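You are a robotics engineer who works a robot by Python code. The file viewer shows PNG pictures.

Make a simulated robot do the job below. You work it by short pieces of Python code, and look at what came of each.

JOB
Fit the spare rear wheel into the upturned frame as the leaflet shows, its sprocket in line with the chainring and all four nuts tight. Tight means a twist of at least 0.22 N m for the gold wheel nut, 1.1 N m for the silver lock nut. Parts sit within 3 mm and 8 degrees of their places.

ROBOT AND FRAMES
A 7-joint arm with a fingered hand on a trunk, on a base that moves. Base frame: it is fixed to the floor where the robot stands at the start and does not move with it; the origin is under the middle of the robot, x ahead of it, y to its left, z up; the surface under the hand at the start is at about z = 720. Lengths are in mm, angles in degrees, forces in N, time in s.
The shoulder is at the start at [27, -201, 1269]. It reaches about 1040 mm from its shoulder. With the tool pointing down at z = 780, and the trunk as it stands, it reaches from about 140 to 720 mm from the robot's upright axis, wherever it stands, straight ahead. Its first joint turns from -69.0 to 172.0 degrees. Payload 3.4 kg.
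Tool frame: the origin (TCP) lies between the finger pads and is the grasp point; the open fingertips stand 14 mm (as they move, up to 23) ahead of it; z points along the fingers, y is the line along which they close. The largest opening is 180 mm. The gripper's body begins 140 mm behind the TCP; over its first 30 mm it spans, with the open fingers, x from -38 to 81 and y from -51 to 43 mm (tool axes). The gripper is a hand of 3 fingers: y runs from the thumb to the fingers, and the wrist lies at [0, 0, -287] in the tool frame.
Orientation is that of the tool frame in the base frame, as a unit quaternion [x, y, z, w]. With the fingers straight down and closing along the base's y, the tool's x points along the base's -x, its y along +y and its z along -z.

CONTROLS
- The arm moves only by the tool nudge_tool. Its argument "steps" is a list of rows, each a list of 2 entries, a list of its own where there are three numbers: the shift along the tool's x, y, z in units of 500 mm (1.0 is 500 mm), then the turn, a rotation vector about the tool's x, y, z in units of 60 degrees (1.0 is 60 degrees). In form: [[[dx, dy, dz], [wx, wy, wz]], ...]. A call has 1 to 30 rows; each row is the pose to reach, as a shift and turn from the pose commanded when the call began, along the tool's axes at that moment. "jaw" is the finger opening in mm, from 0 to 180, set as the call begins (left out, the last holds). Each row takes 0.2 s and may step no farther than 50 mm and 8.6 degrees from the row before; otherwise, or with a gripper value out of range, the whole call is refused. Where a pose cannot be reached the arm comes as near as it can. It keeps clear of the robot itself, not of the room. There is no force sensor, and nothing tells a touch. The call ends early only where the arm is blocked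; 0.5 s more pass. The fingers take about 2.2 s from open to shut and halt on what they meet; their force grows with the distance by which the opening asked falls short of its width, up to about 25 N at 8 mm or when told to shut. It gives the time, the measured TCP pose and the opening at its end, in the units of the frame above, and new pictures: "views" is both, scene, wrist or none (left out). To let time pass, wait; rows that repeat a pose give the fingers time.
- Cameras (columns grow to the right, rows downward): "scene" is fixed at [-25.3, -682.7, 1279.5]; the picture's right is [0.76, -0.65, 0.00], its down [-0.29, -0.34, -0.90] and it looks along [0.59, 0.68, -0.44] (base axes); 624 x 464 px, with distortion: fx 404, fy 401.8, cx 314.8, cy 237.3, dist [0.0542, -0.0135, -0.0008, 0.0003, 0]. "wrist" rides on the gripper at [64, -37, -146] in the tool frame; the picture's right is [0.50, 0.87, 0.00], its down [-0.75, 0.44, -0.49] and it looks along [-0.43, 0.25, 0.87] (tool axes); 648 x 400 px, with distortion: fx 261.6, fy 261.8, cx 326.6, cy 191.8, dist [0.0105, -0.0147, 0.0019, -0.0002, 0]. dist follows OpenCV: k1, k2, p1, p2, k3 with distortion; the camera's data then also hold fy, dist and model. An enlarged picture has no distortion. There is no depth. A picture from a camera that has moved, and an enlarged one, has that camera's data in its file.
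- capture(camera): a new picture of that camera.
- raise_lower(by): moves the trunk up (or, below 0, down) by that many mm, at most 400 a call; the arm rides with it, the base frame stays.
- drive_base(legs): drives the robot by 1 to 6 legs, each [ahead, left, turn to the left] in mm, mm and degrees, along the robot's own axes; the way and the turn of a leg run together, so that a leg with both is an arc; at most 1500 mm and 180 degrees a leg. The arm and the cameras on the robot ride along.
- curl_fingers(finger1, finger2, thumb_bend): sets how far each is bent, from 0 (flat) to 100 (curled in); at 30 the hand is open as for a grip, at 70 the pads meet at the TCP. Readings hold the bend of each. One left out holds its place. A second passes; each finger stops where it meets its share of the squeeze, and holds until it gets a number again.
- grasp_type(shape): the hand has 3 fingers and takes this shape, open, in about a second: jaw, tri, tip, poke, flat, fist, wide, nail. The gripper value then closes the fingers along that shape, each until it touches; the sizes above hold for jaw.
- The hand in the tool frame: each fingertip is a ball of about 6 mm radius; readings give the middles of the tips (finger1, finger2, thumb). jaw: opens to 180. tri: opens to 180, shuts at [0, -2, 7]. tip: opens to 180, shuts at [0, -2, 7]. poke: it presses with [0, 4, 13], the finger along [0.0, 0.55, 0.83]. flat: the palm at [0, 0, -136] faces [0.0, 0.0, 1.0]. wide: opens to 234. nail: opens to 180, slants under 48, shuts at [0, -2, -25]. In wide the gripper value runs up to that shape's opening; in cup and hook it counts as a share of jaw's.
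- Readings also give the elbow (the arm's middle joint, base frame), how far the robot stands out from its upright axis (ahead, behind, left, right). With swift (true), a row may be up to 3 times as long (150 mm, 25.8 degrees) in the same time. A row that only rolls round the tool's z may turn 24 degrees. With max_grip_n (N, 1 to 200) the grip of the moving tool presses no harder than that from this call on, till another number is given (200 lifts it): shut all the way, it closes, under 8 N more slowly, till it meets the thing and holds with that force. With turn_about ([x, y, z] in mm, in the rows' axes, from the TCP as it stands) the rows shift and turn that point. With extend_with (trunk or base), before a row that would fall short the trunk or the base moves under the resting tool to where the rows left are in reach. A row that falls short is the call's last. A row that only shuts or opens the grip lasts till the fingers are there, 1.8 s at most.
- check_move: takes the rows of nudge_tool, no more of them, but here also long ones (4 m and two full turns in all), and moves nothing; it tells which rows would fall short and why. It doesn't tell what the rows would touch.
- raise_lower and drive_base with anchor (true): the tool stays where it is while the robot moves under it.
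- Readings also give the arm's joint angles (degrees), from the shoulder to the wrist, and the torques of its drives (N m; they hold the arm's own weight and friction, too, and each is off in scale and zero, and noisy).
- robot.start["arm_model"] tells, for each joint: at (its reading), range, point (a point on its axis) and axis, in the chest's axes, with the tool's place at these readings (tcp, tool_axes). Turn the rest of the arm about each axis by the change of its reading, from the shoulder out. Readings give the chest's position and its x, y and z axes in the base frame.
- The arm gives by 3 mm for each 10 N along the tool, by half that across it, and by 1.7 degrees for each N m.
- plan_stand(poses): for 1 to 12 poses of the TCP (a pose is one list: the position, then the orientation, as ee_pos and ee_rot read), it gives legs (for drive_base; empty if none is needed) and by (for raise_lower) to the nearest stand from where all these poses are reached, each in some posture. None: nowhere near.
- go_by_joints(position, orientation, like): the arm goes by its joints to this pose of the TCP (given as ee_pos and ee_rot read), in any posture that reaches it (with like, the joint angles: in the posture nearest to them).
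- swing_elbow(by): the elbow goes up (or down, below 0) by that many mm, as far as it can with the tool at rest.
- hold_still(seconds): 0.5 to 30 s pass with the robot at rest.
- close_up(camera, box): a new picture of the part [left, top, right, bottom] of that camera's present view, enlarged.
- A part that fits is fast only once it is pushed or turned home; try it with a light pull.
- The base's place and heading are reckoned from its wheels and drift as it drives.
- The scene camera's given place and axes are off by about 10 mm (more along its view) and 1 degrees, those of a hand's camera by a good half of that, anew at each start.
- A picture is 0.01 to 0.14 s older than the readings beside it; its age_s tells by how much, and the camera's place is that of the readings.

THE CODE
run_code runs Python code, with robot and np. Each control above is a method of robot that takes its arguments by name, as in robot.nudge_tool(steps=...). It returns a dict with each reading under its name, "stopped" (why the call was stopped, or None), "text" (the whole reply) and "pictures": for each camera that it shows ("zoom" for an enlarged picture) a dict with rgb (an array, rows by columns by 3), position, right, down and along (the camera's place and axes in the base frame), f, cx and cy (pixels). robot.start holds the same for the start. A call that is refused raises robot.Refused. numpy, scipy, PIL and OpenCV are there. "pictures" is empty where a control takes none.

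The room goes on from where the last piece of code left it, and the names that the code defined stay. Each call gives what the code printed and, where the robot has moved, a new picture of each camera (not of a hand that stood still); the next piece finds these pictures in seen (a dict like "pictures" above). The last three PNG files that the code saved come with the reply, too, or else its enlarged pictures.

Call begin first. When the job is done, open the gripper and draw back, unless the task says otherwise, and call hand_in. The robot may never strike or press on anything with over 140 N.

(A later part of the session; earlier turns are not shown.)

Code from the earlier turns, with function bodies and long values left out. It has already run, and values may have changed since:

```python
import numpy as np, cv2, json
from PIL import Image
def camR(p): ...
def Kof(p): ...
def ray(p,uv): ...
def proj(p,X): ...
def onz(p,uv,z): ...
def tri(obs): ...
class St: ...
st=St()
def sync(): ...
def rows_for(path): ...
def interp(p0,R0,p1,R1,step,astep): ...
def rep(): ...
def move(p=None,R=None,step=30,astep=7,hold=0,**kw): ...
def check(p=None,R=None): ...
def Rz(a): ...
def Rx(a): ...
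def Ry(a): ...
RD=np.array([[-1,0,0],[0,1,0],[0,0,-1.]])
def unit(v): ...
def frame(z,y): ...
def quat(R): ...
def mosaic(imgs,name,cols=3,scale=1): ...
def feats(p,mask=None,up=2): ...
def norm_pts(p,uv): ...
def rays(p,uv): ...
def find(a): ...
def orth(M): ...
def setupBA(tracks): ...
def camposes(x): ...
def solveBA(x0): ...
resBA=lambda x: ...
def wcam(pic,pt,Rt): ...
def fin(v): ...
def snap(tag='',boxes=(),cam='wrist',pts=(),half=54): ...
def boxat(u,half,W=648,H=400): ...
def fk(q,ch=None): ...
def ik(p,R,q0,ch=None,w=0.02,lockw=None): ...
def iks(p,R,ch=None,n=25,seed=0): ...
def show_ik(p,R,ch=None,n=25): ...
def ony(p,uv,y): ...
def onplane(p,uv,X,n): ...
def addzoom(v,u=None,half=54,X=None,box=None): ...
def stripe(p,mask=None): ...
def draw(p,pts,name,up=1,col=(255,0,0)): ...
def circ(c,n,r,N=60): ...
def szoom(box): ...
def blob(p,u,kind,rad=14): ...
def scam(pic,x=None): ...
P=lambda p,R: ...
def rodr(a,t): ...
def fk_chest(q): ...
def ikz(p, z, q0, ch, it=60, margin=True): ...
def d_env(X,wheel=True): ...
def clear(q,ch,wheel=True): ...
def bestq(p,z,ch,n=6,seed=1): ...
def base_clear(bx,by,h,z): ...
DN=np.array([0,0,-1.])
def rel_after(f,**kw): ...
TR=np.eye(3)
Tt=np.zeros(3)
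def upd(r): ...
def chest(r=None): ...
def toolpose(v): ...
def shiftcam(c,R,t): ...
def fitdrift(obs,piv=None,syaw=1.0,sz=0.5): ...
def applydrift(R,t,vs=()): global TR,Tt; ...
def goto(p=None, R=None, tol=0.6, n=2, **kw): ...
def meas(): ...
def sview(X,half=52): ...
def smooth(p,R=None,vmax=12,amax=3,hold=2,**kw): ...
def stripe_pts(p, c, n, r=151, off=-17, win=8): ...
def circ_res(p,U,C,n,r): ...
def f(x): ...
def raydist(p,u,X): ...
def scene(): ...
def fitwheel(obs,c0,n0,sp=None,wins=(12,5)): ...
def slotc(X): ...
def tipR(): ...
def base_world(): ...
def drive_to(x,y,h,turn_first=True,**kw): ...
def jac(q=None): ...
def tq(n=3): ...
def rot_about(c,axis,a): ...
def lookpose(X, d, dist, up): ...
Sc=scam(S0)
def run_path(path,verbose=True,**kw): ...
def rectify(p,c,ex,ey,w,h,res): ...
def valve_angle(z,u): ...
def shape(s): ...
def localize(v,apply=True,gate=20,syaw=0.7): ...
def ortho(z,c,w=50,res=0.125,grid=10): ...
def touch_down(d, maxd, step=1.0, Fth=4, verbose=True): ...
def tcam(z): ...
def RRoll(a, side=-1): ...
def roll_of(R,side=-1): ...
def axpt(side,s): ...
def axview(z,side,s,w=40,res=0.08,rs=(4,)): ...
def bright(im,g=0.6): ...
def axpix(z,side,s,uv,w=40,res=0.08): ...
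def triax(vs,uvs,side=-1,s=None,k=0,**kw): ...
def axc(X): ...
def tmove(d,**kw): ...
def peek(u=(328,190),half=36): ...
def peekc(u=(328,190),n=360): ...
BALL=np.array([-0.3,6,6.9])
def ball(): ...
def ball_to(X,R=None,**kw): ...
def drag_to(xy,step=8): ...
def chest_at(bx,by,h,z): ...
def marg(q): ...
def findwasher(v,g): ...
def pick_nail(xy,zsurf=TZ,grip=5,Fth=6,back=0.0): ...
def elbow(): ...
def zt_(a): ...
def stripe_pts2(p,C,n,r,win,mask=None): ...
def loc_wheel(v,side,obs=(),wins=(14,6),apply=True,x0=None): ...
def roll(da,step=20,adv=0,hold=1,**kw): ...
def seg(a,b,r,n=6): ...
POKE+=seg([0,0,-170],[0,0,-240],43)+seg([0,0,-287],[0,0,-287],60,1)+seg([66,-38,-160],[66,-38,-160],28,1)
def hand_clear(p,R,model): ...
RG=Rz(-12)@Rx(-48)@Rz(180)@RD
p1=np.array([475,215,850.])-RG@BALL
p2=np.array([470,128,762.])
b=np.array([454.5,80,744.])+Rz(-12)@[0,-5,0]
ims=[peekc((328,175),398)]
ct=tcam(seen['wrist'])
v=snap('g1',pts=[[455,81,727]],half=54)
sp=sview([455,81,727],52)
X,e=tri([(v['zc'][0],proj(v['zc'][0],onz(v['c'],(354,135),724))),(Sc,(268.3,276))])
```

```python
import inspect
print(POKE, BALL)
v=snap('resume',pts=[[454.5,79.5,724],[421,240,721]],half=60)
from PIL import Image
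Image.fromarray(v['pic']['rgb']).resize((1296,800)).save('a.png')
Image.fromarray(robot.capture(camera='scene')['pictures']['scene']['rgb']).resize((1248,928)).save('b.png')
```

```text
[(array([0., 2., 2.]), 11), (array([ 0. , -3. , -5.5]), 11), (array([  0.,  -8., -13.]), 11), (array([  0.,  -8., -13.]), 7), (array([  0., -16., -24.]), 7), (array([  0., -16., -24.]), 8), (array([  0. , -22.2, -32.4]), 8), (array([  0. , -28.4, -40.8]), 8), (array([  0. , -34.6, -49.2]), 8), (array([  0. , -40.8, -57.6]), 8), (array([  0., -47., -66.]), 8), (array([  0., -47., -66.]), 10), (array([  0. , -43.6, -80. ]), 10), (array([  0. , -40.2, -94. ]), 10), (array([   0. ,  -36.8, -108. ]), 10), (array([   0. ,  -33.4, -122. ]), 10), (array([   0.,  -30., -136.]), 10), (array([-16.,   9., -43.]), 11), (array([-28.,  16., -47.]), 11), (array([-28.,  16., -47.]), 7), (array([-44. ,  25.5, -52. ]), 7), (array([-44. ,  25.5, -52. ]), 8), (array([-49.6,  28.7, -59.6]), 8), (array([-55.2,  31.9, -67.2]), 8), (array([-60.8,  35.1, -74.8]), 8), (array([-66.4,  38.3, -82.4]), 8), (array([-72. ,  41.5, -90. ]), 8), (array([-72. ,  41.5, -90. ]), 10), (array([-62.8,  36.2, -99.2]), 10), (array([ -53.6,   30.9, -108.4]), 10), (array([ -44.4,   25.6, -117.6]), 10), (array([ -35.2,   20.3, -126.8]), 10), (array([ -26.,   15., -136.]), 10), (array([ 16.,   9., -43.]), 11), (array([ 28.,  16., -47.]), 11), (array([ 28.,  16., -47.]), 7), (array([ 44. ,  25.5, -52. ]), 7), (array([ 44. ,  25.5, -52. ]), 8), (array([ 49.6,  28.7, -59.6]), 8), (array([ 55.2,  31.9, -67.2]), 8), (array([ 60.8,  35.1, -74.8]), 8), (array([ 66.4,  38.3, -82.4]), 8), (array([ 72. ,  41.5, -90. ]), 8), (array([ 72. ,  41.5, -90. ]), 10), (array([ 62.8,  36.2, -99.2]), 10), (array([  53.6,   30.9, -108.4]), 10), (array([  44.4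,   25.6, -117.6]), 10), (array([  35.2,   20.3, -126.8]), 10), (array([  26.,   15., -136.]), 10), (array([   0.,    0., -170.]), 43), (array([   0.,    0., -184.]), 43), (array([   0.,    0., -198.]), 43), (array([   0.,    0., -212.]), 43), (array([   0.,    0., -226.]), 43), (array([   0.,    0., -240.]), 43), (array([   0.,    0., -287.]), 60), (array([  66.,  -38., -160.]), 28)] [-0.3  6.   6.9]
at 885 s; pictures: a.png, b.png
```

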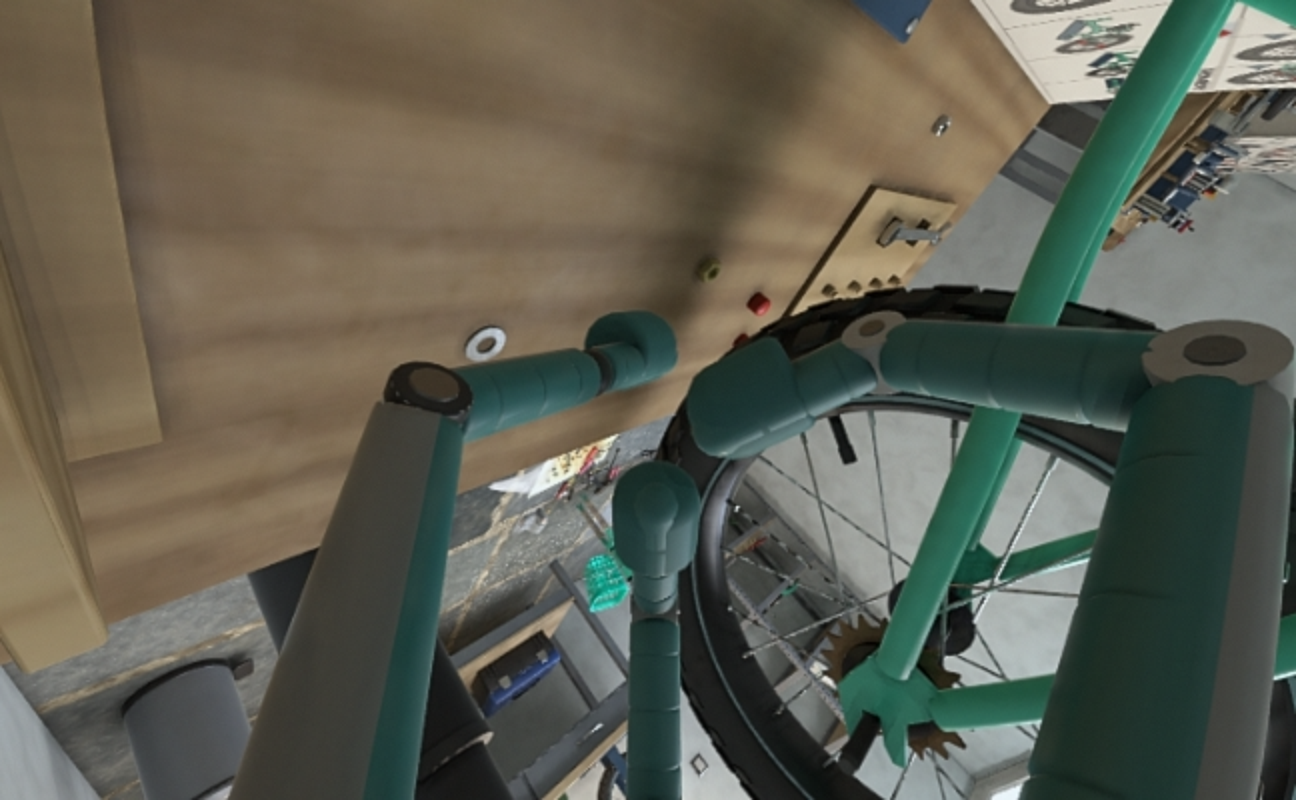

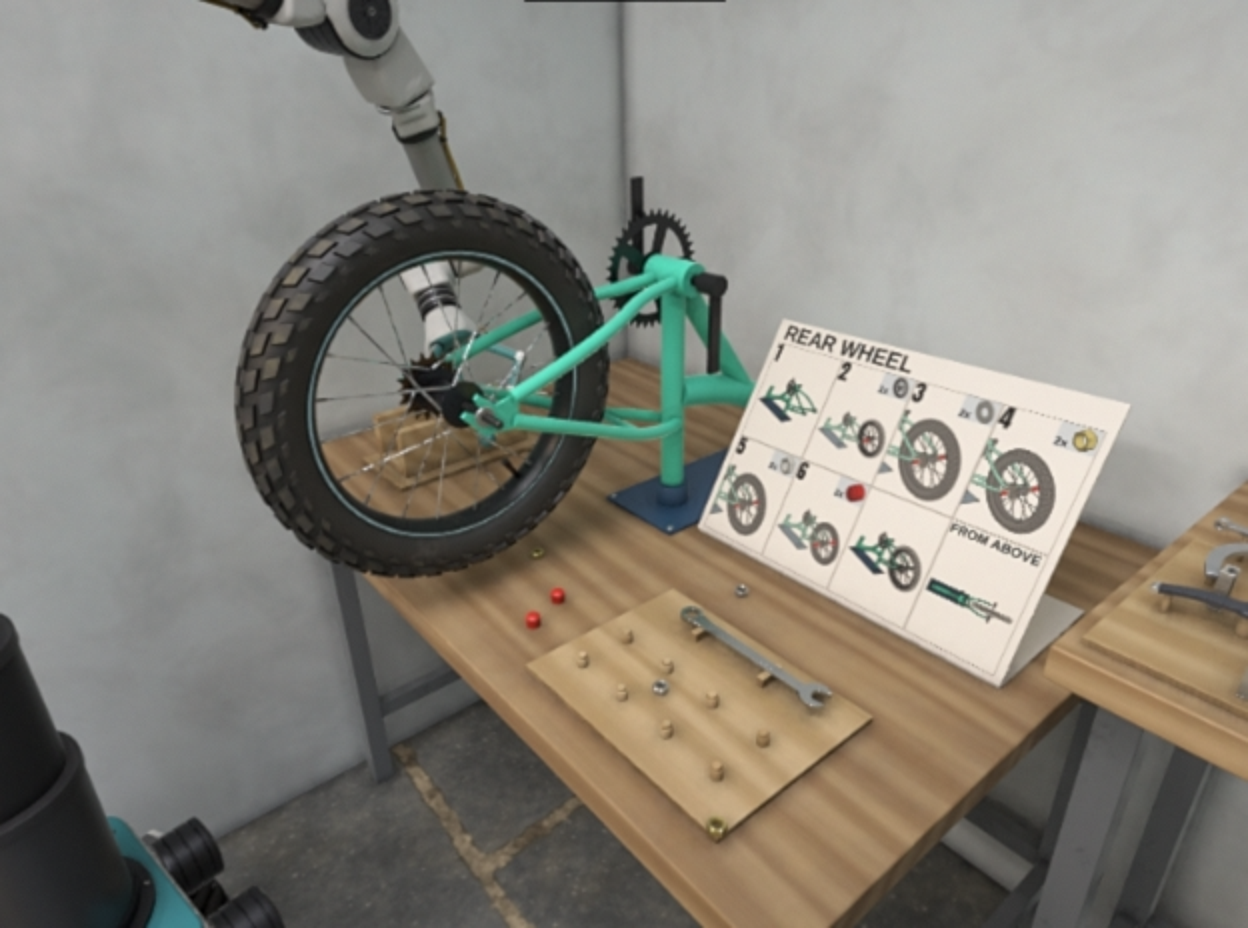

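```python
def seg(a,b,r,n=6): return [(np.array(a,float)+(np.array(b,float)-np.array(a,float))*t,r) for t in np.linspace(0,1,n)]
POKE=seg([0,2,2],[0,-8,-8],11,3)+seg([0,-7,-6],[0,-17,-19],7,2)+seg([0,-17,-19],[0,-50,-61],8)+seg([0,-50,-61],[0,-30,-136],11)
for sg in(-1,1):
    POKE+=seg([sg*16,9,-42],[sg*28,16,-42],11,2)+seg([sg*28,16,-42],[sg*47.5,27.4,-42],8,3)+seg([sg*47.5,27.4,-42],[sg*76,44,-83],9)+seg([sg*76,44,-83],[sg*26,15,-136],11)
POKE+=seg([0,0,-170],[0,0,-240],43)+[(np.array([0,0,-287.]),60),(np.array([66,-38,-160.]),28)]
G1=onz(v['zc'][0],proj(v['zc'][0],[454.5,79.5,727.5]),727.5)
res=[]
for yaw in range(-40,11,4):
  for tilt in range(44,66,3):
    for rl in range(-40,41,10):
        R=Rz(yaw)@Rx(-tilt)@Rz(180+rl)@RD
        p=np.array([454.5,78,737])-R@BALL
        c=hand_clear(p,R,POKE); res.append((min(c['tire'],c['table']+2,c['stays'],c['stand']),yaw,tilt,rl,c))
res.sort(key=lambda a:-a[0])
for r_ in res[:12]: print(r_)
R=RG; print(hand_clear(np.array([454.5,76,742.8])-R@BALL,R,POKE))
mosaic([ortho(v['zc'][0],[454.5,79.5,727.5]),ortho(v['zc'][1],[421,240,721.5])],'a.png',2,1.2)
```

```text
(10, -40, 50, 10, {'tire': 10, 'table': 8, 'axle': 132, 'stays': 23, 'stand': 101})
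(10, -32, 47, 0, {'tire': 10, 'table': 10, 'axle': 133, 'stays': 20, 'stand': 104})
(9, -40, 50, 0, {'tire': 12, 'table': 7, 'axle': 140, 'stays': 23, 'stand': 102})
(9, -36, 47, 0, {'tire': 9, 'table': 10, 'axle': 135, 'stays': 16, 'stand': 109})
(9, -36, 50, 0, {'tire': 14, 'table': 7, 'axle': 138, 'stays': 25, 'stand': 95})
(9, -32, 50, 0, {'tire': 14, 'table': 7, 'axle': 136, 'stays': 28, 'stand': 90})
(9, -28, 47, 0, {'tire': 9, 'table': 10, 'axle': 131, 'stays': 23, 'stand': 100})
(9, -28, 50, 0, {'tire': 11, 'table': 7, 'axle': 134, 'stays': 32, 'stand': 85})
(9, -24, 50, 0, {'tire': 9, 'table': 7, 'axle': 132, 'stays': 36, 'stand': 82})
(8, -40, 47, 0, {'tire': 8, 'table': 10, 'axle': 137, 'stays': 14, 'stand': 115})
(8, -36, 50, 10, {'tire': 8, 'table': 8, 'axle': 130, 'stays': 26, 'stand': 95})
(7, -40, 47, 10, {'tire': 7, 'table': 10, 'axle': 129, 'stays': 14, 'stand': 115})
{'tire': -4, 'table': 15, 'axle': 114, 'stays': 36, 'stand': 90}
at 885 s; pictures: a.png
```

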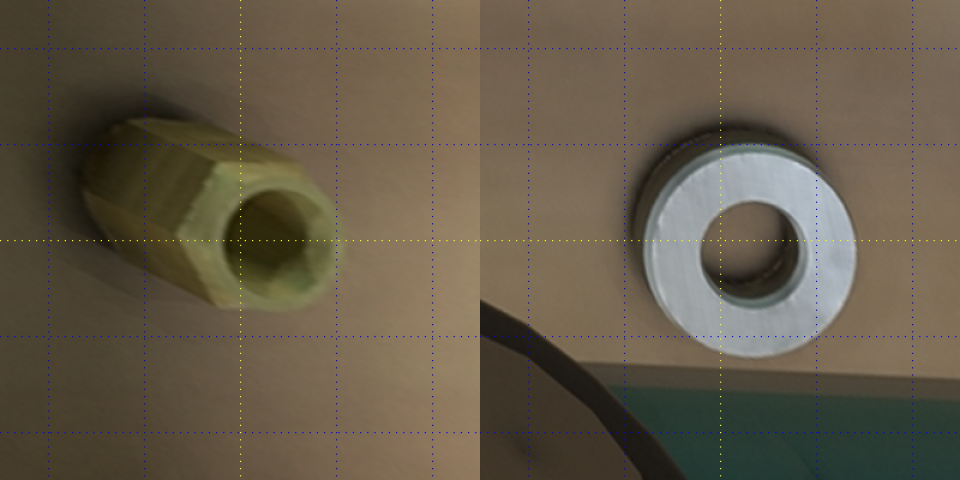

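```python
cp_=v['c']['position']; print(cp_, np.hypot(cp_[0]-454.5,cp_[1]-77)/(cp_[2]-727.5))
RG=Rz(-32)@Rx(-49)@Rz(180)@RD
dirb=unit(np.r_[-RG[:2,2],0]); print(dirb)
for s_ in (170,140,110,80,50,20,0):
    X=np.array([454.5,77,742.])+dirb*s_
    print(s_,X.round(0),hand_clear(X-RG@BALL,RG,POKE))
X=np.array([454.5,77,760.])+dirb*150
print(check(X-RG@BALL,RG)); print(check(np.array([454.5,77,738.])-RG@BALL,RG))
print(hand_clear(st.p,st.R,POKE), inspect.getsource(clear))
```

```text
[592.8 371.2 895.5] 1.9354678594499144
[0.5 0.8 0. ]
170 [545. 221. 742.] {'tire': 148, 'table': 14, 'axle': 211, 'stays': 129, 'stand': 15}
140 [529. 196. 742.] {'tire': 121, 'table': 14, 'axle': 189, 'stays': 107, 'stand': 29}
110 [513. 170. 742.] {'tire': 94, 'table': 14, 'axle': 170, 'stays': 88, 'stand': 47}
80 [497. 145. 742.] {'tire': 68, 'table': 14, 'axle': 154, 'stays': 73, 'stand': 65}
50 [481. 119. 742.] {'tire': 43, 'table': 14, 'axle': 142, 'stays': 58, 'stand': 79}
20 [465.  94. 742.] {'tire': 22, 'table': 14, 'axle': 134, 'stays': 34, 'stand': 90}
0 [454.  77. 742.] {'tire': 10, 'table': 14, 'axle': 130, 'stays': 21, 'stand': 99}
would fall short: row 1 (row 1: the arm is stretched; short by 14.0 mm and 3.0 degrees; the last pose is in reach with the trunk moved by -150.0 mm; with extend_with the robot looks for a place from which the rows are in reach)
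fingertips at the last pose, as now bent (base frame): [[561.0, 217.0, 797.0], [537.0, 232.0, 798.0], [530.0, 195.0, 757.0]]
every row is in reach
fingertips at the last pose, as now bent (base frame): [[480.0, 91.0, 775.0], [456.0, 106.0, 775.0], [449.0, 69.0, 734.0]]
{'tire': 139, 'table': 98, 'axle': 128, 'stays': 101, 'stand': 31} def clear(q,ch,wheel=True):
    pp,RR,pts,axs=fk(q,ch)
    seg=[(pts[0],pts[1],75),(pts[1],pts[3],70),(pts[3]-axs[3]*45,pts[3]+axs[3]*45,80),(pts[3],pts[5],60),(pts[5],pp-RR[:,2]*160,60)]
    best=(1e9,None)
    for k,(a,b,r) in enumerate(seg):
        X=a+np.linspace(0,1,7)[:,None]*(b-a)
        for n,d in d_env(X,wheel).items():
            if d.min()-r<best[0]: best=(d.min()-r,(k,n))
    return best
at 885 s; pictures: scene, wrist
```

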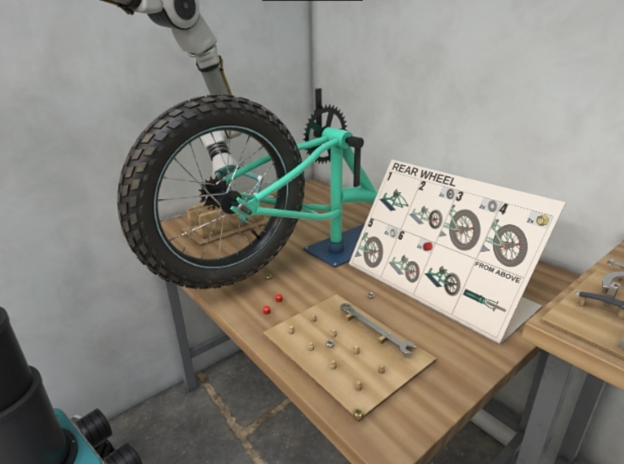

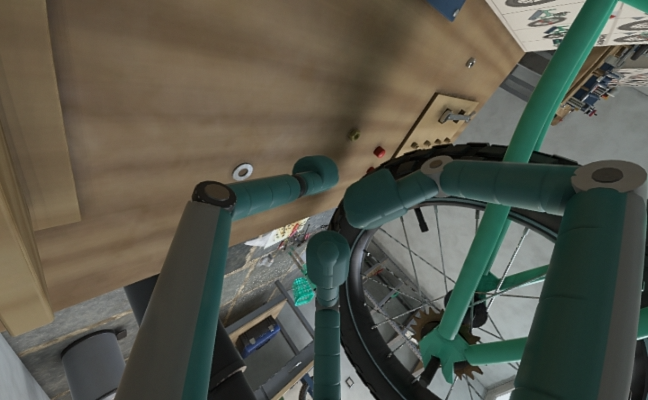

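```python
R1=Rz(-20)@Rx(-49)@Rz(180)@RD
move(np.array([485,165,765.])-R1@BALL,R1,step=20,astep=3); print(hand_clear(st.p,st.R,POKE),clear(st.q,chest()))
move(np.array([481,119,746.])-RG@BALL,RG,step=15,astep=3,hold=1); print(hand_clear(st.p,st.R,POKE),clear(st.q,chest()))
v=snap('g1a',pts=[[454.5,77,724]],half=60)
ball_to([460,86,744],step=10); print(hand_clear(st.p,st.R,POKE))
v2=snap('g1b',pts=[[454.5,77,724]],half=60)
mosaic([ortho(v['zc'][0],[454.5,77,727.5]),ortho(v2['zc'][0],[454.5,77,727.5])],'a.png',2,1.2)
Image.fromarray(sview([454,80,760],60)['rgb']).save('b.png')
```

```text
t=886 p [486.6 174.7 766. ] err [-1.8  1.2  1. ] werr [0.44, 0.2, 0.18] open 0.0 q [  16.9   74.7 -120.2   51.1  -32.1   57.9  -31.4]
{'tire': 75, 'table': 38, 'axle': 122, 'stays': 58, 'stand': 55} (np.float64(43.918554642846615), (4, 'stand'))
t=888 p [485.4 126.6 745.8] err [-0.7  0.  -0.2] werr [0.38, 0.46, 0.01] open 0.0 q [   0.    67.8 -116.5   38.2   -9.9   64.1  -39.9]
{'tire': 41, 'table': 18, 'axle': 138, 'stays': 55, 'stand': 84} (np.float64(11.26693193561573), (4, 'frame'))
t=891 p [465.   93.4 744.1] err [0.3 0.1 0.6] werr [0.35, 0.36, 0.05] open 0.0 q [   0.1   69.6 -119.2   46.8   -7.7   56.8  -41.4]
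{'tire': 15, 'table': 16, 'axle': 130, 'stays': 26, 'stand': 97}
at 891 s; pictures: scene, wrist, a.png, b.png
```

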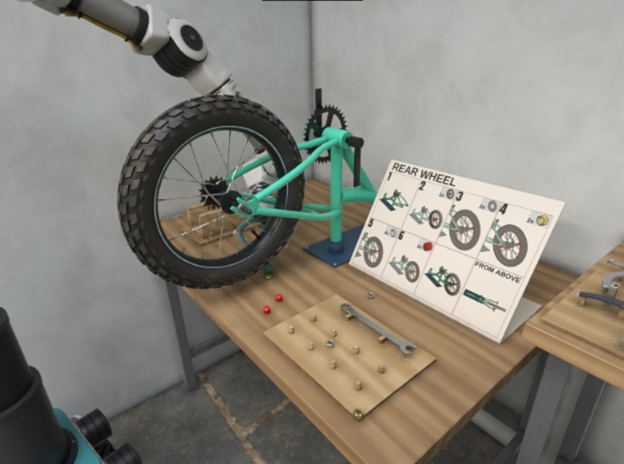

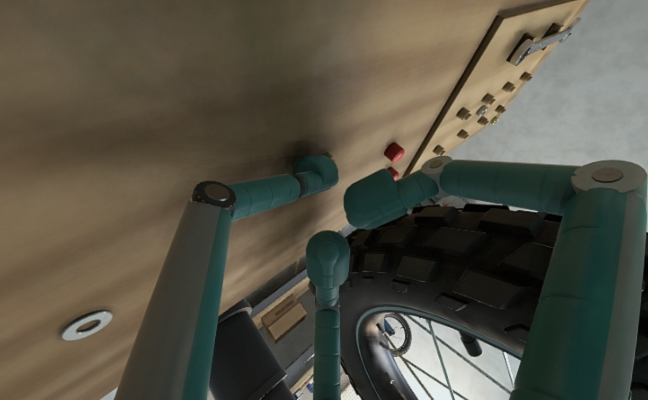

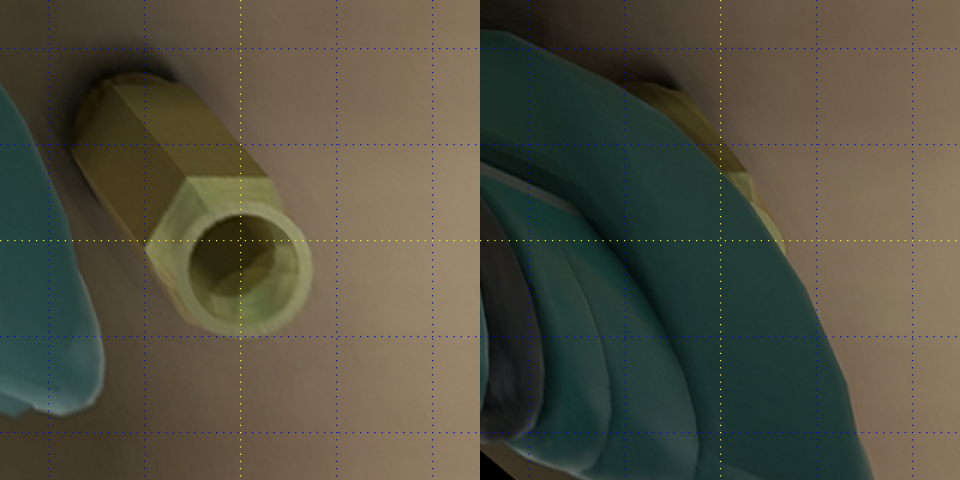

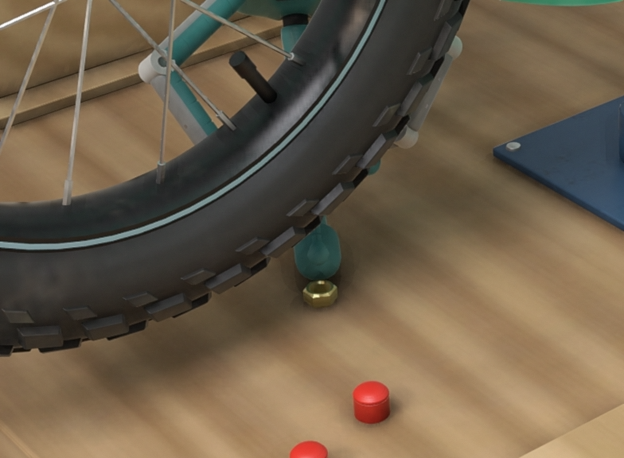

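```python
ball_to([452.3,74.5,743.5],step=6); print(hand_clear(st.p,st.R,POKE))
a=sview([454,80,735],25)['rgb']
touch_down(DN,10,1.0,3.5); print(ball(),st.p-st.cp)
b=sview([454,80,735],25)['rgb']
ims=[]
drag_to(ball()[:2]+dirb[:2]*25,step=5)
c=sview([454,80,735],25)['rgb']
mosaic([a,b,c],'a.png',3,0.7)
```

```text
t=893 p [457.2  80.8 743.7] err [-0.7 -0.6  0.6] werr [0.35, 0.36, 0.05] open 0.0 q [  -1.    69.9 -118.7   48.9   -7.5   54.7  -41.9]
{'tire': 6, 'table': 16, 'axle': 127, 'stays': 17, 'stand': 104}
[(-742.9, 0.3), (-739.8, 0.0), (-739.8, 0.3), (-738.1, 2.5), (-738.4, 4.4)]
[452.1  73.4 738.4] [-0.7 -0.3  1.8]
[465.4  95.8 736.7] 0.1
at 900 s; pictures: scene, wrist, a.png
```

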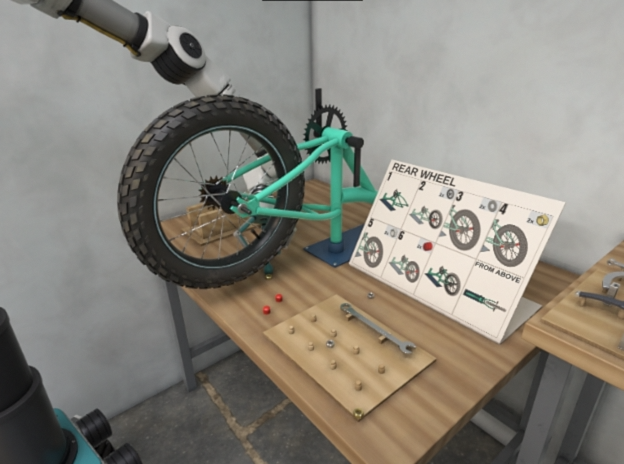

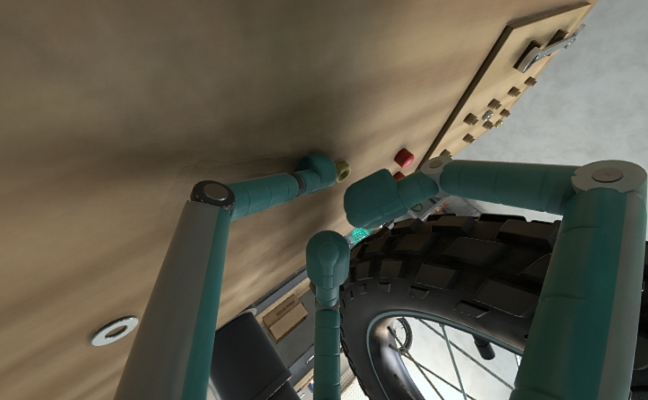

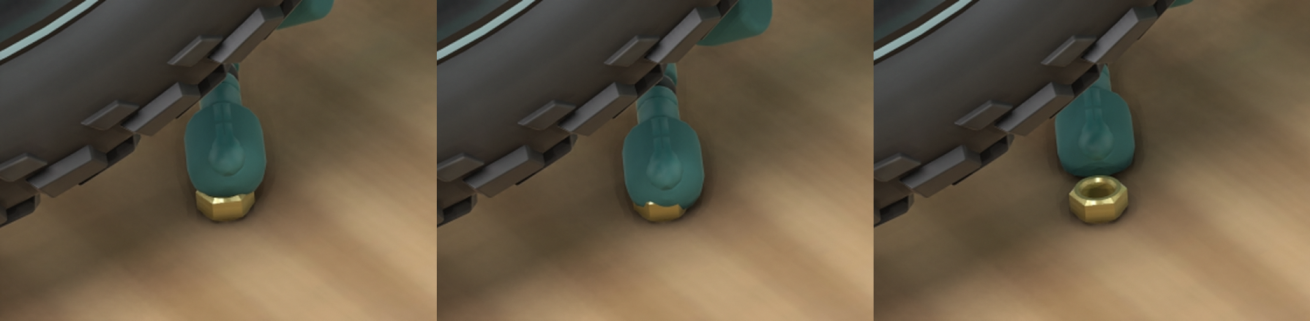

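```python
move(np.array([481,119,748.])-RG@BALL,RG,step=12,hold=1)
res=[]
fd=np.array([0,0.55,0.83])
for yaw in range(-56,21,6):
  for tilt in range(35,80,3):
    for rl in range(0,360,10):
        R=Rz(yaw)@Rx(-tilt)@Rz(180+rl)@RD
        p=np.array([453,76,734.5])-R@BALL
        c=hand_clear(p,R,POKE); m=min(c['tire'],c['table']+2,c['stays'],c['stand'])
        ang=np.degrees(np.arccos(-(R@fd)[2]))
        if m>=3 and ang<66: res.append((m,yaw,tilt,rl,round(ang),c))
res.sort(key=lambda a:-a[0])
for r_ in res[:20]: print(r_)
```

```text
t=901 p [484.2 126.5 747. ] err [-1.9 -0.1 -1. ] werr [0.28, 0.49, 0.02] open 0.0 q [   1.6   68.  -119.2   39.2   -8.4   63.5  -40.4]
(3, -56, 47, 130, 34, {'tire': 7, 'table': 3, 'axle': 167, 'stays': 3, 'stand': 119})
(3, -56, 50, 140, 31, {'tire': 4, 'table': 1, 'axle': 166, 'stays': 12, 'stand': 120})
(3, -50, 50, 140, 31, {'tire': 3, 'table': 1, 'axle': 163, 'stays': 11, 'stand': 114})
(3, -44, 47, 130, 34, {'tire': 5, 'table': 3, 'axle': 159, 'stays': 3, 'stand': 108})
(3, -38, 47, 130, 34, {'tire': 3, 'table': 3, 'axle': 151, 'stays': 7, 'stand': 105})
(3, -26, 68, 180, 35, {'tire': 3, 'table': 2, 'axle': 132, 'stays': 75, 'stand': 5})
at 901 s; pictures: scene, wrist
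```

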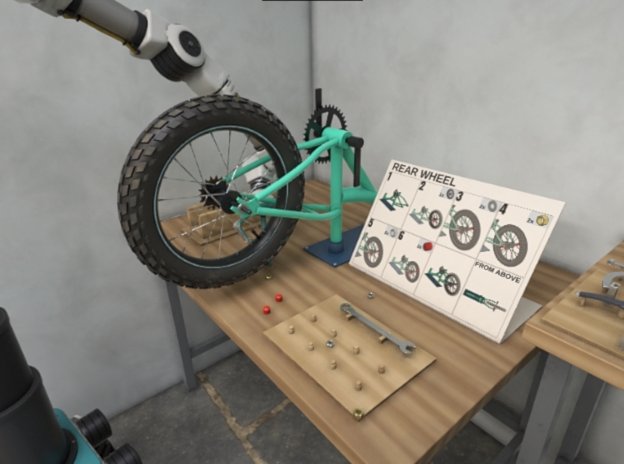

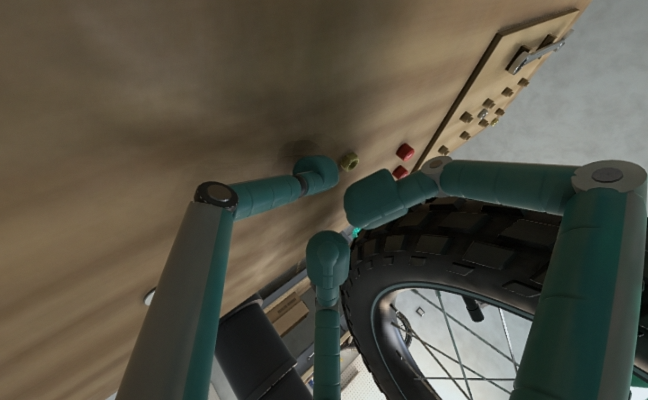

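```python
def fing(ang,rho,knee=None):
    e=np.array([np.sin(np.radians(ang)),np.cos(np.radians(ang)),0]); z=np.array([0,0,1.])
    k=50+0.5*(rho-6) if knee is None else knee
    T=e*rho+7*z; J=e*(rho+11)-19*z; K=e*k-61*z; B=e*30-136*z
    return [(T-3*z,11),((T+J)/2,11),(J,8)]+seg(J,K,8)+seg(K,B,11)
BODY=seg([0,0,-170],[0,0,-240],43)+[(np.array([0,0,-287.]),60),(np.array([66,-38,-160.]),28)]
def JAWM(r1,r2,rt): return fing(180,rt)+fing(60,r1)+fing(-60,r2)+BODY
M=JAWM(15,15,6); B2=np.array([0,-6,7.])
res=[]
for yaw in range(-44,1,4):
  for tilt in range(28,46,2):
    for rl in range(-30,31,10):
        R=Rz(yaw)@Rx(-tilt)@Rz(180+rl)@RD
        p=np.array([453,76,736])-R@B2
        c=hand_clear(p,R,M); m=min(c['tire'],c['stays'],c['stand'])
        res.append((m,yaw,tilt,rl,c))
for t in range(28,46,2): print(max([r_ for r_ in res if r_[2]==t],key=lambda a:a[0]))
```

```text
(-28, 0, 28, -10, {'tire': -28, 'table': 13, 'axle': 33, 'stays': -28, 'stand': 174})
(-23, -4, 30, -10, {'tire': -23, 'table': 14, 'axle': 43, 'stays': -22, 'stand': 173})
(-21, -16, 32, 0, {'tire': -20, 'table': 15, 'axle': 74, 'stays': -21, 'stand': 172})
(-18, -20, 34, 0, {'tire': -16, 'table': 16, 'axle': 88, 'stays': -18, 'stand': 167})
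(-14, -20, 36, 0, {'tire': -14, 'table': 16, 'axle': 92, 'stays': -12, 'stand': 158})
(-11, -24, 38, 0, {'tire': -11, 'table': 16, 'axle': 106, 'stays': -9, 'stand': 151})
(-9, -28, 40, 0, {'tire': -9, 'table': 16, 'axle': 119, 'stays': -8, 'stand': 145})
(-7, -28, 42, 0, {'tire': -7, 'table': 17, 'axle': 124, 'stays': -2, 'stand': 135})
(-4, -28, 44, 0, {'tire': -4, 'table': 17, 'axle': 129, 'stays': 4, 'stand': 126})
at 901 s; pictures: none, as the robot has not moved
```

```python
def fing2(ang,K,J,T):
    e=np.array([np.sin(np.radians(ang)),np.cos(np.radians(ang)),0]); z=np.array([0,0,1.])
    P=lambda a:e*a[0]+z*a[1]; K,J,T,B=P(K),P(J),P(T),P((30,-136))
    return [(T,7),((T+J)/2,11),(J,8)]+seg(J,K,8)+seg(K,B,11)
OPENF=((72,-70),(93,-21),(96,7)); CURLF=((88,-83),(55,-42),(22,-42))
HOOK=fing2(-60,*OPENF)+fing2(60,*CURLF)+fing2(180,*CURLF)+BODY; B2=np.array([-83,48,7.])
for rl in(-60,60): print(rl,(Rz(180+rl)@RD)@unit([-83,48,0]))
rl=60 if ((Rz(240)@RD)@unit([-83,48,0]))[1]<-0.9 else -60
for yaw in (0,-10,-20,-30):
  for tilt in (8,12,16,20):
    R=Rz(yaw)@Rx(-tilt)@Rz(180+rl)@RD
    p=np.array([454,76,733])-R@B2
    print(yaw,tilt,p.round(0),hand_clear(p,R,HOOK))
```

```text
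-60 [-0.9  0.5  0. ]
60 [ 0. -1.  0.]
0 8 [454. 172. 727.] {'tire': -2, 'table': 33, 'axle': 40, 'stays': 0, 'stand': 89}
0 12 [454. 171. 720.] {'tire': 2, 'table': 26, 'axle': 43, 'stays': 17, 'stand': 73}
0 16 [454. 170. 713.] {'tire': 6, 'table': 18, 'axle': 49, 'stays': 31, 'stand': 58}
0 20 [454. 168. 707.] {'tire': 10, 'table': 9, 'axle': 58, 'stays': 46, 'stand': 44}
-10 8 [471. 170. 727.] {'tire': -1, 'table': 33, 'axle': 61, 'stays': -3, 'stand': 91}
-10 12 [470. 170. 720.] {'tire': 4, 'table': 26, 'axle': 66, 'stays': 14, 'stand': 76}
-10 16 [470. 169. 713.] {'tire': 8, 'table': 18, 'axle': 73, 'stays': 28, 'stand': 61}
-10 20 [470. 167. 707.] {'tire': 11, 'table': 9, 'axle': 83, 'stays': 41, 'stand': 47}
-20 8 [487. 166. 727.] {'tire': -2, 'table': 33, 'axle': 82, 'stays': -10, 'stand': 98}
-20 12 [487. 166. 720.] {'tire': 4, 'table': 26, 'axle': 88, 'stays': 7, 'stand': 83}
-20 16 [486. 164. 713.] {'tire': 9, 'table': 18, 'axle': 97, 'stays': 20, 'stand': 69}
-20 20 [486. 163. 707.] {'tire': 12, 'table': 9, 'axle': 108, 'stays': 32, 'stand': 56}
-30 8 [502. 159. 727.] {'tire': -2, 'table': 33, 'axle': 101, 'stays': -20, 'stand': 104}
-30 12 [502. 159. 720.] {'tire': 3, 'table': 26, 'axle': 110, 'stays': -4, 'stand': 96}
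-30 16 [501. 158. 713.] {'tire': 9, 'table': 18, 'axle': 120, 'stays': 8, 'stand': 83}
-30 20 [500. 156. 707.] {'tire': 13, 'table': 9, 'axle': 131, 'stays': 20, 'stand': 72}
at 901 s; pictures: none, as the robot has not moved
```

```python
move([500,215,800],Rz(-15)@Rx(-40)@Rz(180)@RD,step=25,astep=4)
RH=Rz(-10)@Rx(-18)@Rz(240)@RD
print(check([490,265,770],RH)); print(check(np.array([454,76,733])-RH@B2,RH))
move([490,265,775],RH,step=15,astep=6,hold=1); print(clear(st.q,chest()),hand_clear(st.p,st.R,HOOK))
```

```text
t=903 p [498.7 213.8 800.9] err [-1.3 -1.2  0.9] werr [0.5, -0.01, 0.38] open 0.0 q [  23.6   86.8 -116.    66.5  -46.    49.2  -26.2]
every row is in reach
fingertips at the last pose, as now bent (base frame): [[502.0, 272.0, 813.0], [484.0, 252.0, 820.0], [484.0, 251.0, 764.0]]
every row is in reach
fingertips at the last pose, as now bent (base frame): [[481.0, 176.0, 752.0], [463.0, 155.0, 760.0], [463.0, 154.0, 703.0]]
t=907 p [488.3 265.1 776.6] err [-1.7  0.1  1.6] werr [0.3, -0.17, 0.1] open 0.0 q [  22.2   93.6 -117.    82.7  -38.8   19.5  -95.7]
(np.float64(80.86263782430959), (4, 'stand')) {'tire': 67, 'table': 80, 'axle': 142, 'stays': 72, 'stand': 32}
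at 907 s; pictures: scene, wrist
```

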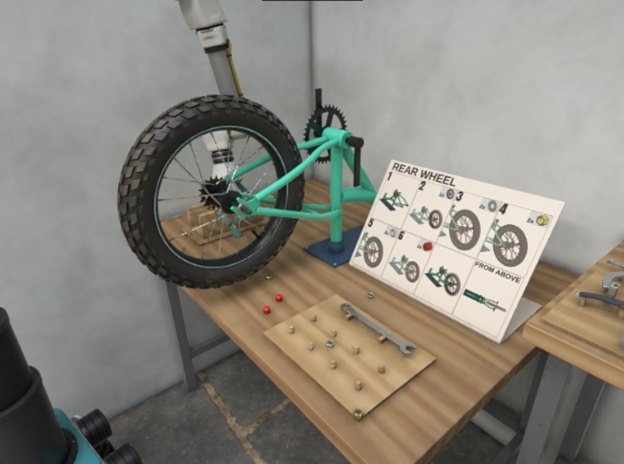

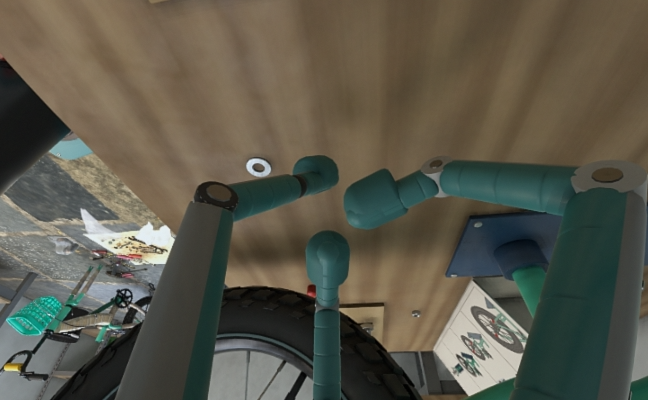

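```python
shape('jaw'); r=upd(robot.curl_fingers(finger1=100,finger2=30,thumb_bend=100)); print(r['text'][:900])
print(st.R.T@(np.array(st.r['fingertips']).T@np.eye(3)-0) if False else [(st.R.T@(TR@np.array(t)+Tt-st.p)).round(1) for t in st.r['fingertips']])
v=snap('hook',pts=[[454,77,724]],half=60)
Image.fromarray(v['pic']['rgb']).resize((1296,800)).save('a.png')
Image.fromarray(ortho(v['zc'][0],[454.5,77,728.5])).save('b.png')
```

```text
time_s: 908.9
ee_pos: [483.5, 253.6, 776.6]
ee_rot: [0.898, 0.413, -0.089, 0.125]
opening: 108.6
shape: fingers
bend: [41.0, 30.0, 33.0]
fingertips: [[62.1, 35.8, 12.9], [-83.2, 47.8, 6.9], [0.2, -70.9, 13.2]]
joint angles: [22.2, 93.6, -117.0, 82.7, -38.9, 19.5, -95.6]
joint torques: [0.65, 18.5, -1.03, -4.7, -0.14, 0.01, 0.36]
elbow: [440.6, 310.7, 1407.4]
trunk travel left (down, up): [-524.0, 18.0]
robot x, y, heading: [-142.7, 224.5, 97.7]
stands out: [272.0, 280.0, 270.0, 749.0]
chest position: [-132.7, 223.7, 1418.7]
chest axes: [[-0.1358, 0.9907, -0.0003], [-0.9907, -0.1358, 0.007], [0.0069, 0.0012, 1.0]]
[array([-226.9, -300.3,  816.5]), array([-310.1, -419.7,  826.8]), array([-343.5, -280.5,  851.5])]
at 909 s; pictures: scene, wrist, a.png, b.png
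```

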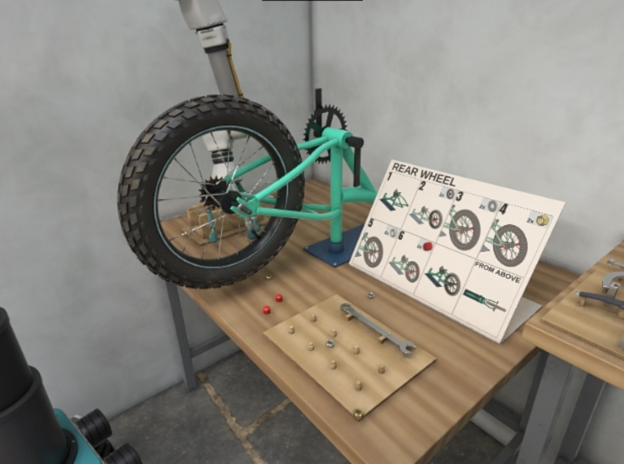

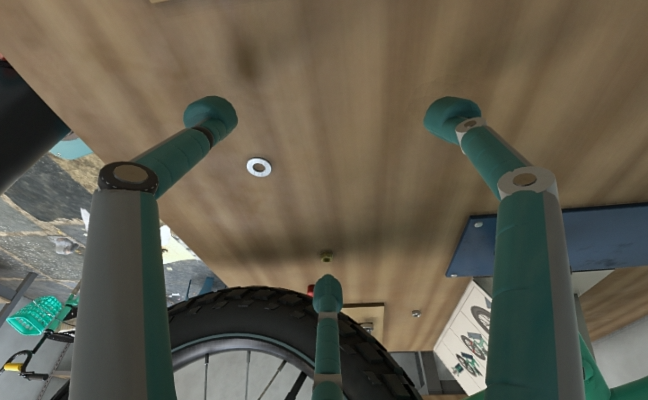

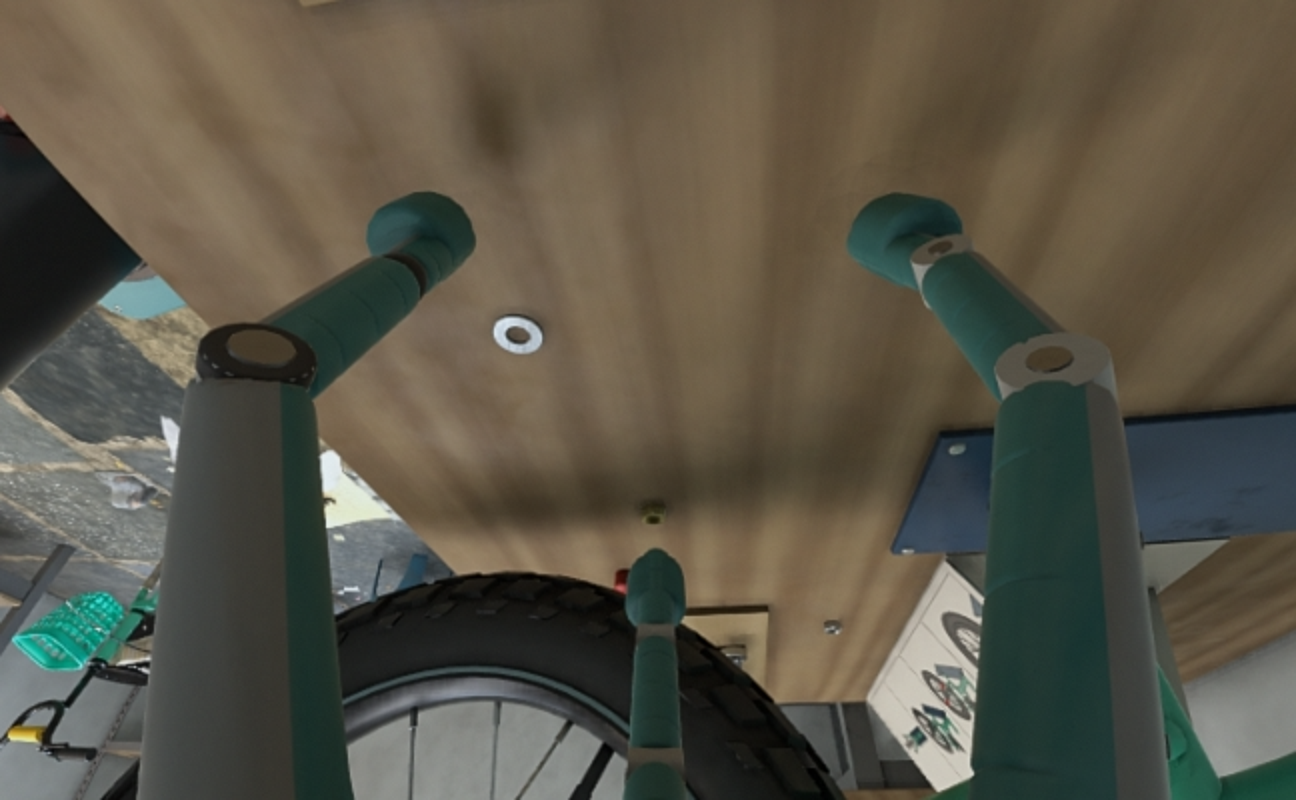

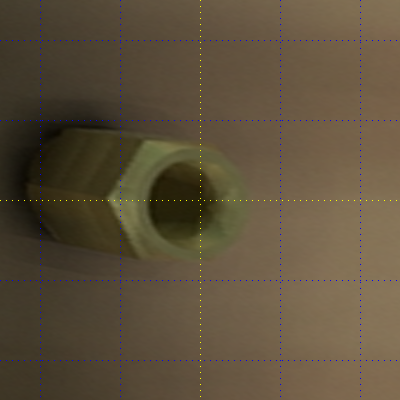

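```python
move(hold=1,max_grip_n=200)
for i in range(4):
    r=upd(robot.curl_fingers(finger1=100,finger2=30,thumb_bend=100)); print(r['bend'],r['fingertips'])
    if min(r['bend'][0],r['bend'][2])>95: break
upd(robot.hold_still(seconds=1)); print(st.r['bend'],st.r['fingertips'])
```

```text
t=910 p [488.1 265.1 776.6] err [-1.9  0.1  1.6] werr [0.35, -0.02, 0.08] open 0.0 q [  22.2   93.6 -117.    82.7  -38.9   19.5  -95.6]
[68.0, 30.0, 80.0] [[2.4, 16.0, 6.6], [-83.2, 47.8, 6.9], [0.3, 12.5, -2.0]]
[85.0, 30.0, 100.0] [[-31.9, -19.2, -21.8], [-83.2, 47.8, 6.9], [0.0, 53.0, -38.3]]
[93.0, 30.0, 100.0] [[-35.7, -20.9, -48.0], [-83.2, 47.8, 6.9], [-0.1, 55.4, -40.1]]
[95.0, 30.0, 100.0] [[-34.8, -19.5, -56.6], [-83.2, 47.8, 6.9], [0.4, 57.0, -43.6]]
[95.0, 30.0, 100.0] [[-33.3, -19.6, -59.4], [-83.2, 47.8, 6.9], [0.4, 57.0, -43.6]]
at 917 s; pictures: scene, wrist
```

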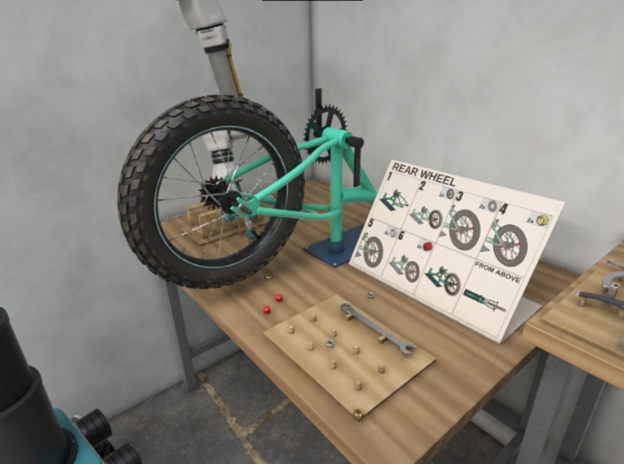

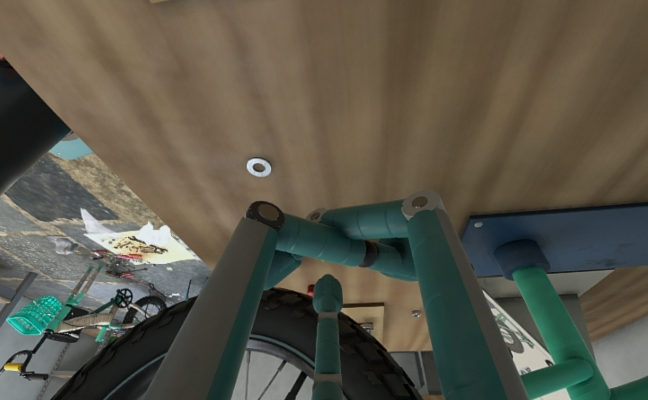

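```python
CURL2=((25,-58),(-27,-36),(-56,-44))
HOOK=fing2(-60,*OPENF)+fing2(60,*CURL2)+fing2(180,*CURL2)+BODY
BALL=np.array([-83.2,47.8,6.9]); RH=Rz(-10)@Rx(-20)@Rz(240)@RD
print(hand_clear(np.array([454.5,77.5,739])-RH@BALL,RH,HOOK),hand_clear(np.array([454.5,77.5,733])-RH@BALL,RH,HOOK))
move(np.array([465,135,742])-RH@BALL,RH,step=15,hold=1)
ball_to([457,92,741],step=10)
v=snap('hook2',pts=[[454,80,732]],half=60); a=sview([454,80,738],25)['rgb']
print(ball(),clear(st.q,chest()))
mosaic([v['z'][0]['rgb'],a],'a.png',2,1)
```

```text
{'tire': 9, 'table': 24, 'axle': 85, 'stays': 40, 'stand': 49} {'tire': 13, 'table': 18, 'axle': 84, 'stays': 43, 'stand': 46}
t=919 p [478.8 226.  717.9] err [-2.5 -0.1  2.2] werr [0.15, 0.39, -0.05] open 69.4 q [  15.7   84.  -120.1   77.4  -17.2   14.5 -112.3]
t=922 p [473.1 183.3 714.5] err [-1.1  0.2  1.8] werr [0.1, 0.49, -0.07] open 69.4 q [   0.1   83.6 -109.1   82.     1.7    8.2 -132.1]
[457.   92.1 740.8] (np.float64(18.75509297055794), (4, 'frame'))
at 922 s; pictures: scene, wrist, a.png
```

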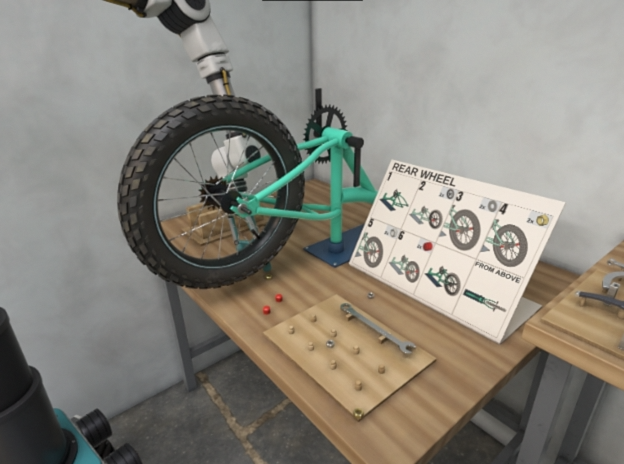

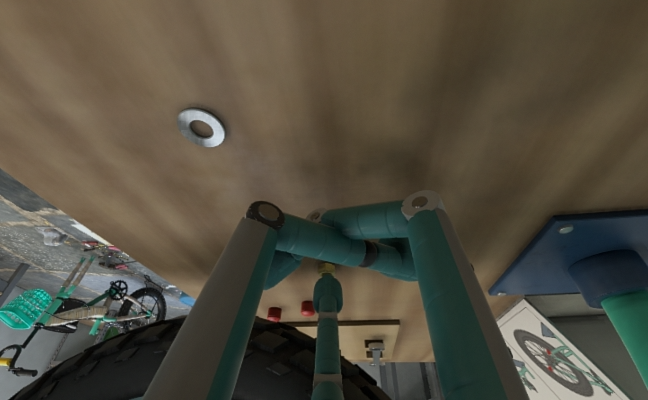

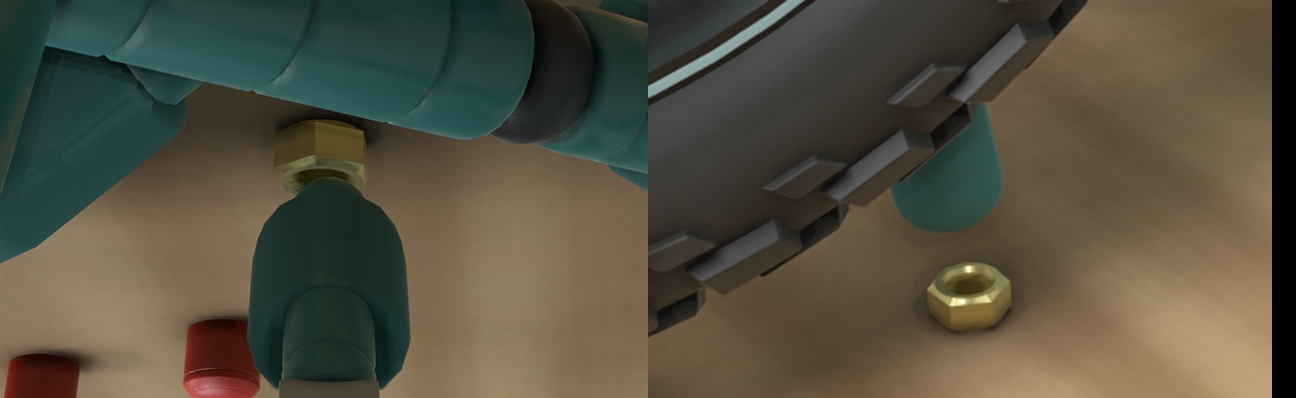

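```python
ball_to([454.2,77,740.5],step=8)
a=sview([454,80,735],25)['rgb']
touch_down(DN,10,1.0,3.0); print(ball(),st.p-st.cp)
b=sview([454,80,735],25)['rgb']
ims=[]
drag_to(ball()[:2]+np.array([4,25]),step=5)
c=sview([454,80,735],25)['rgb']
mosaic([a,b,c],'a.png',3,0.7)
```

```text
t=925 p [470.7 166.2 713.9] err [ 0.2 -1.8  0.8] werr [0.03, 0.33, -0.15] open 69.4 q [  -9.1   83.6 -100.8   84.3   10.1    5.7 -141.4]
[(-713.1, 0.9), (-710.9, 0.8), (-710.5, 0.6), (-709.7, 0.6), (-709.0, 0.2), (-707.2, 0.6), (-706.6, 0.8), (-705.6, 1.6), (-705.0, 3.9)]
[452.7  74.1 731.6] [-1.5 -3.   2.4]
[457.8 102.6 731.2] 2.1
at 935 s; pictures: scene, wrist, a.png
```

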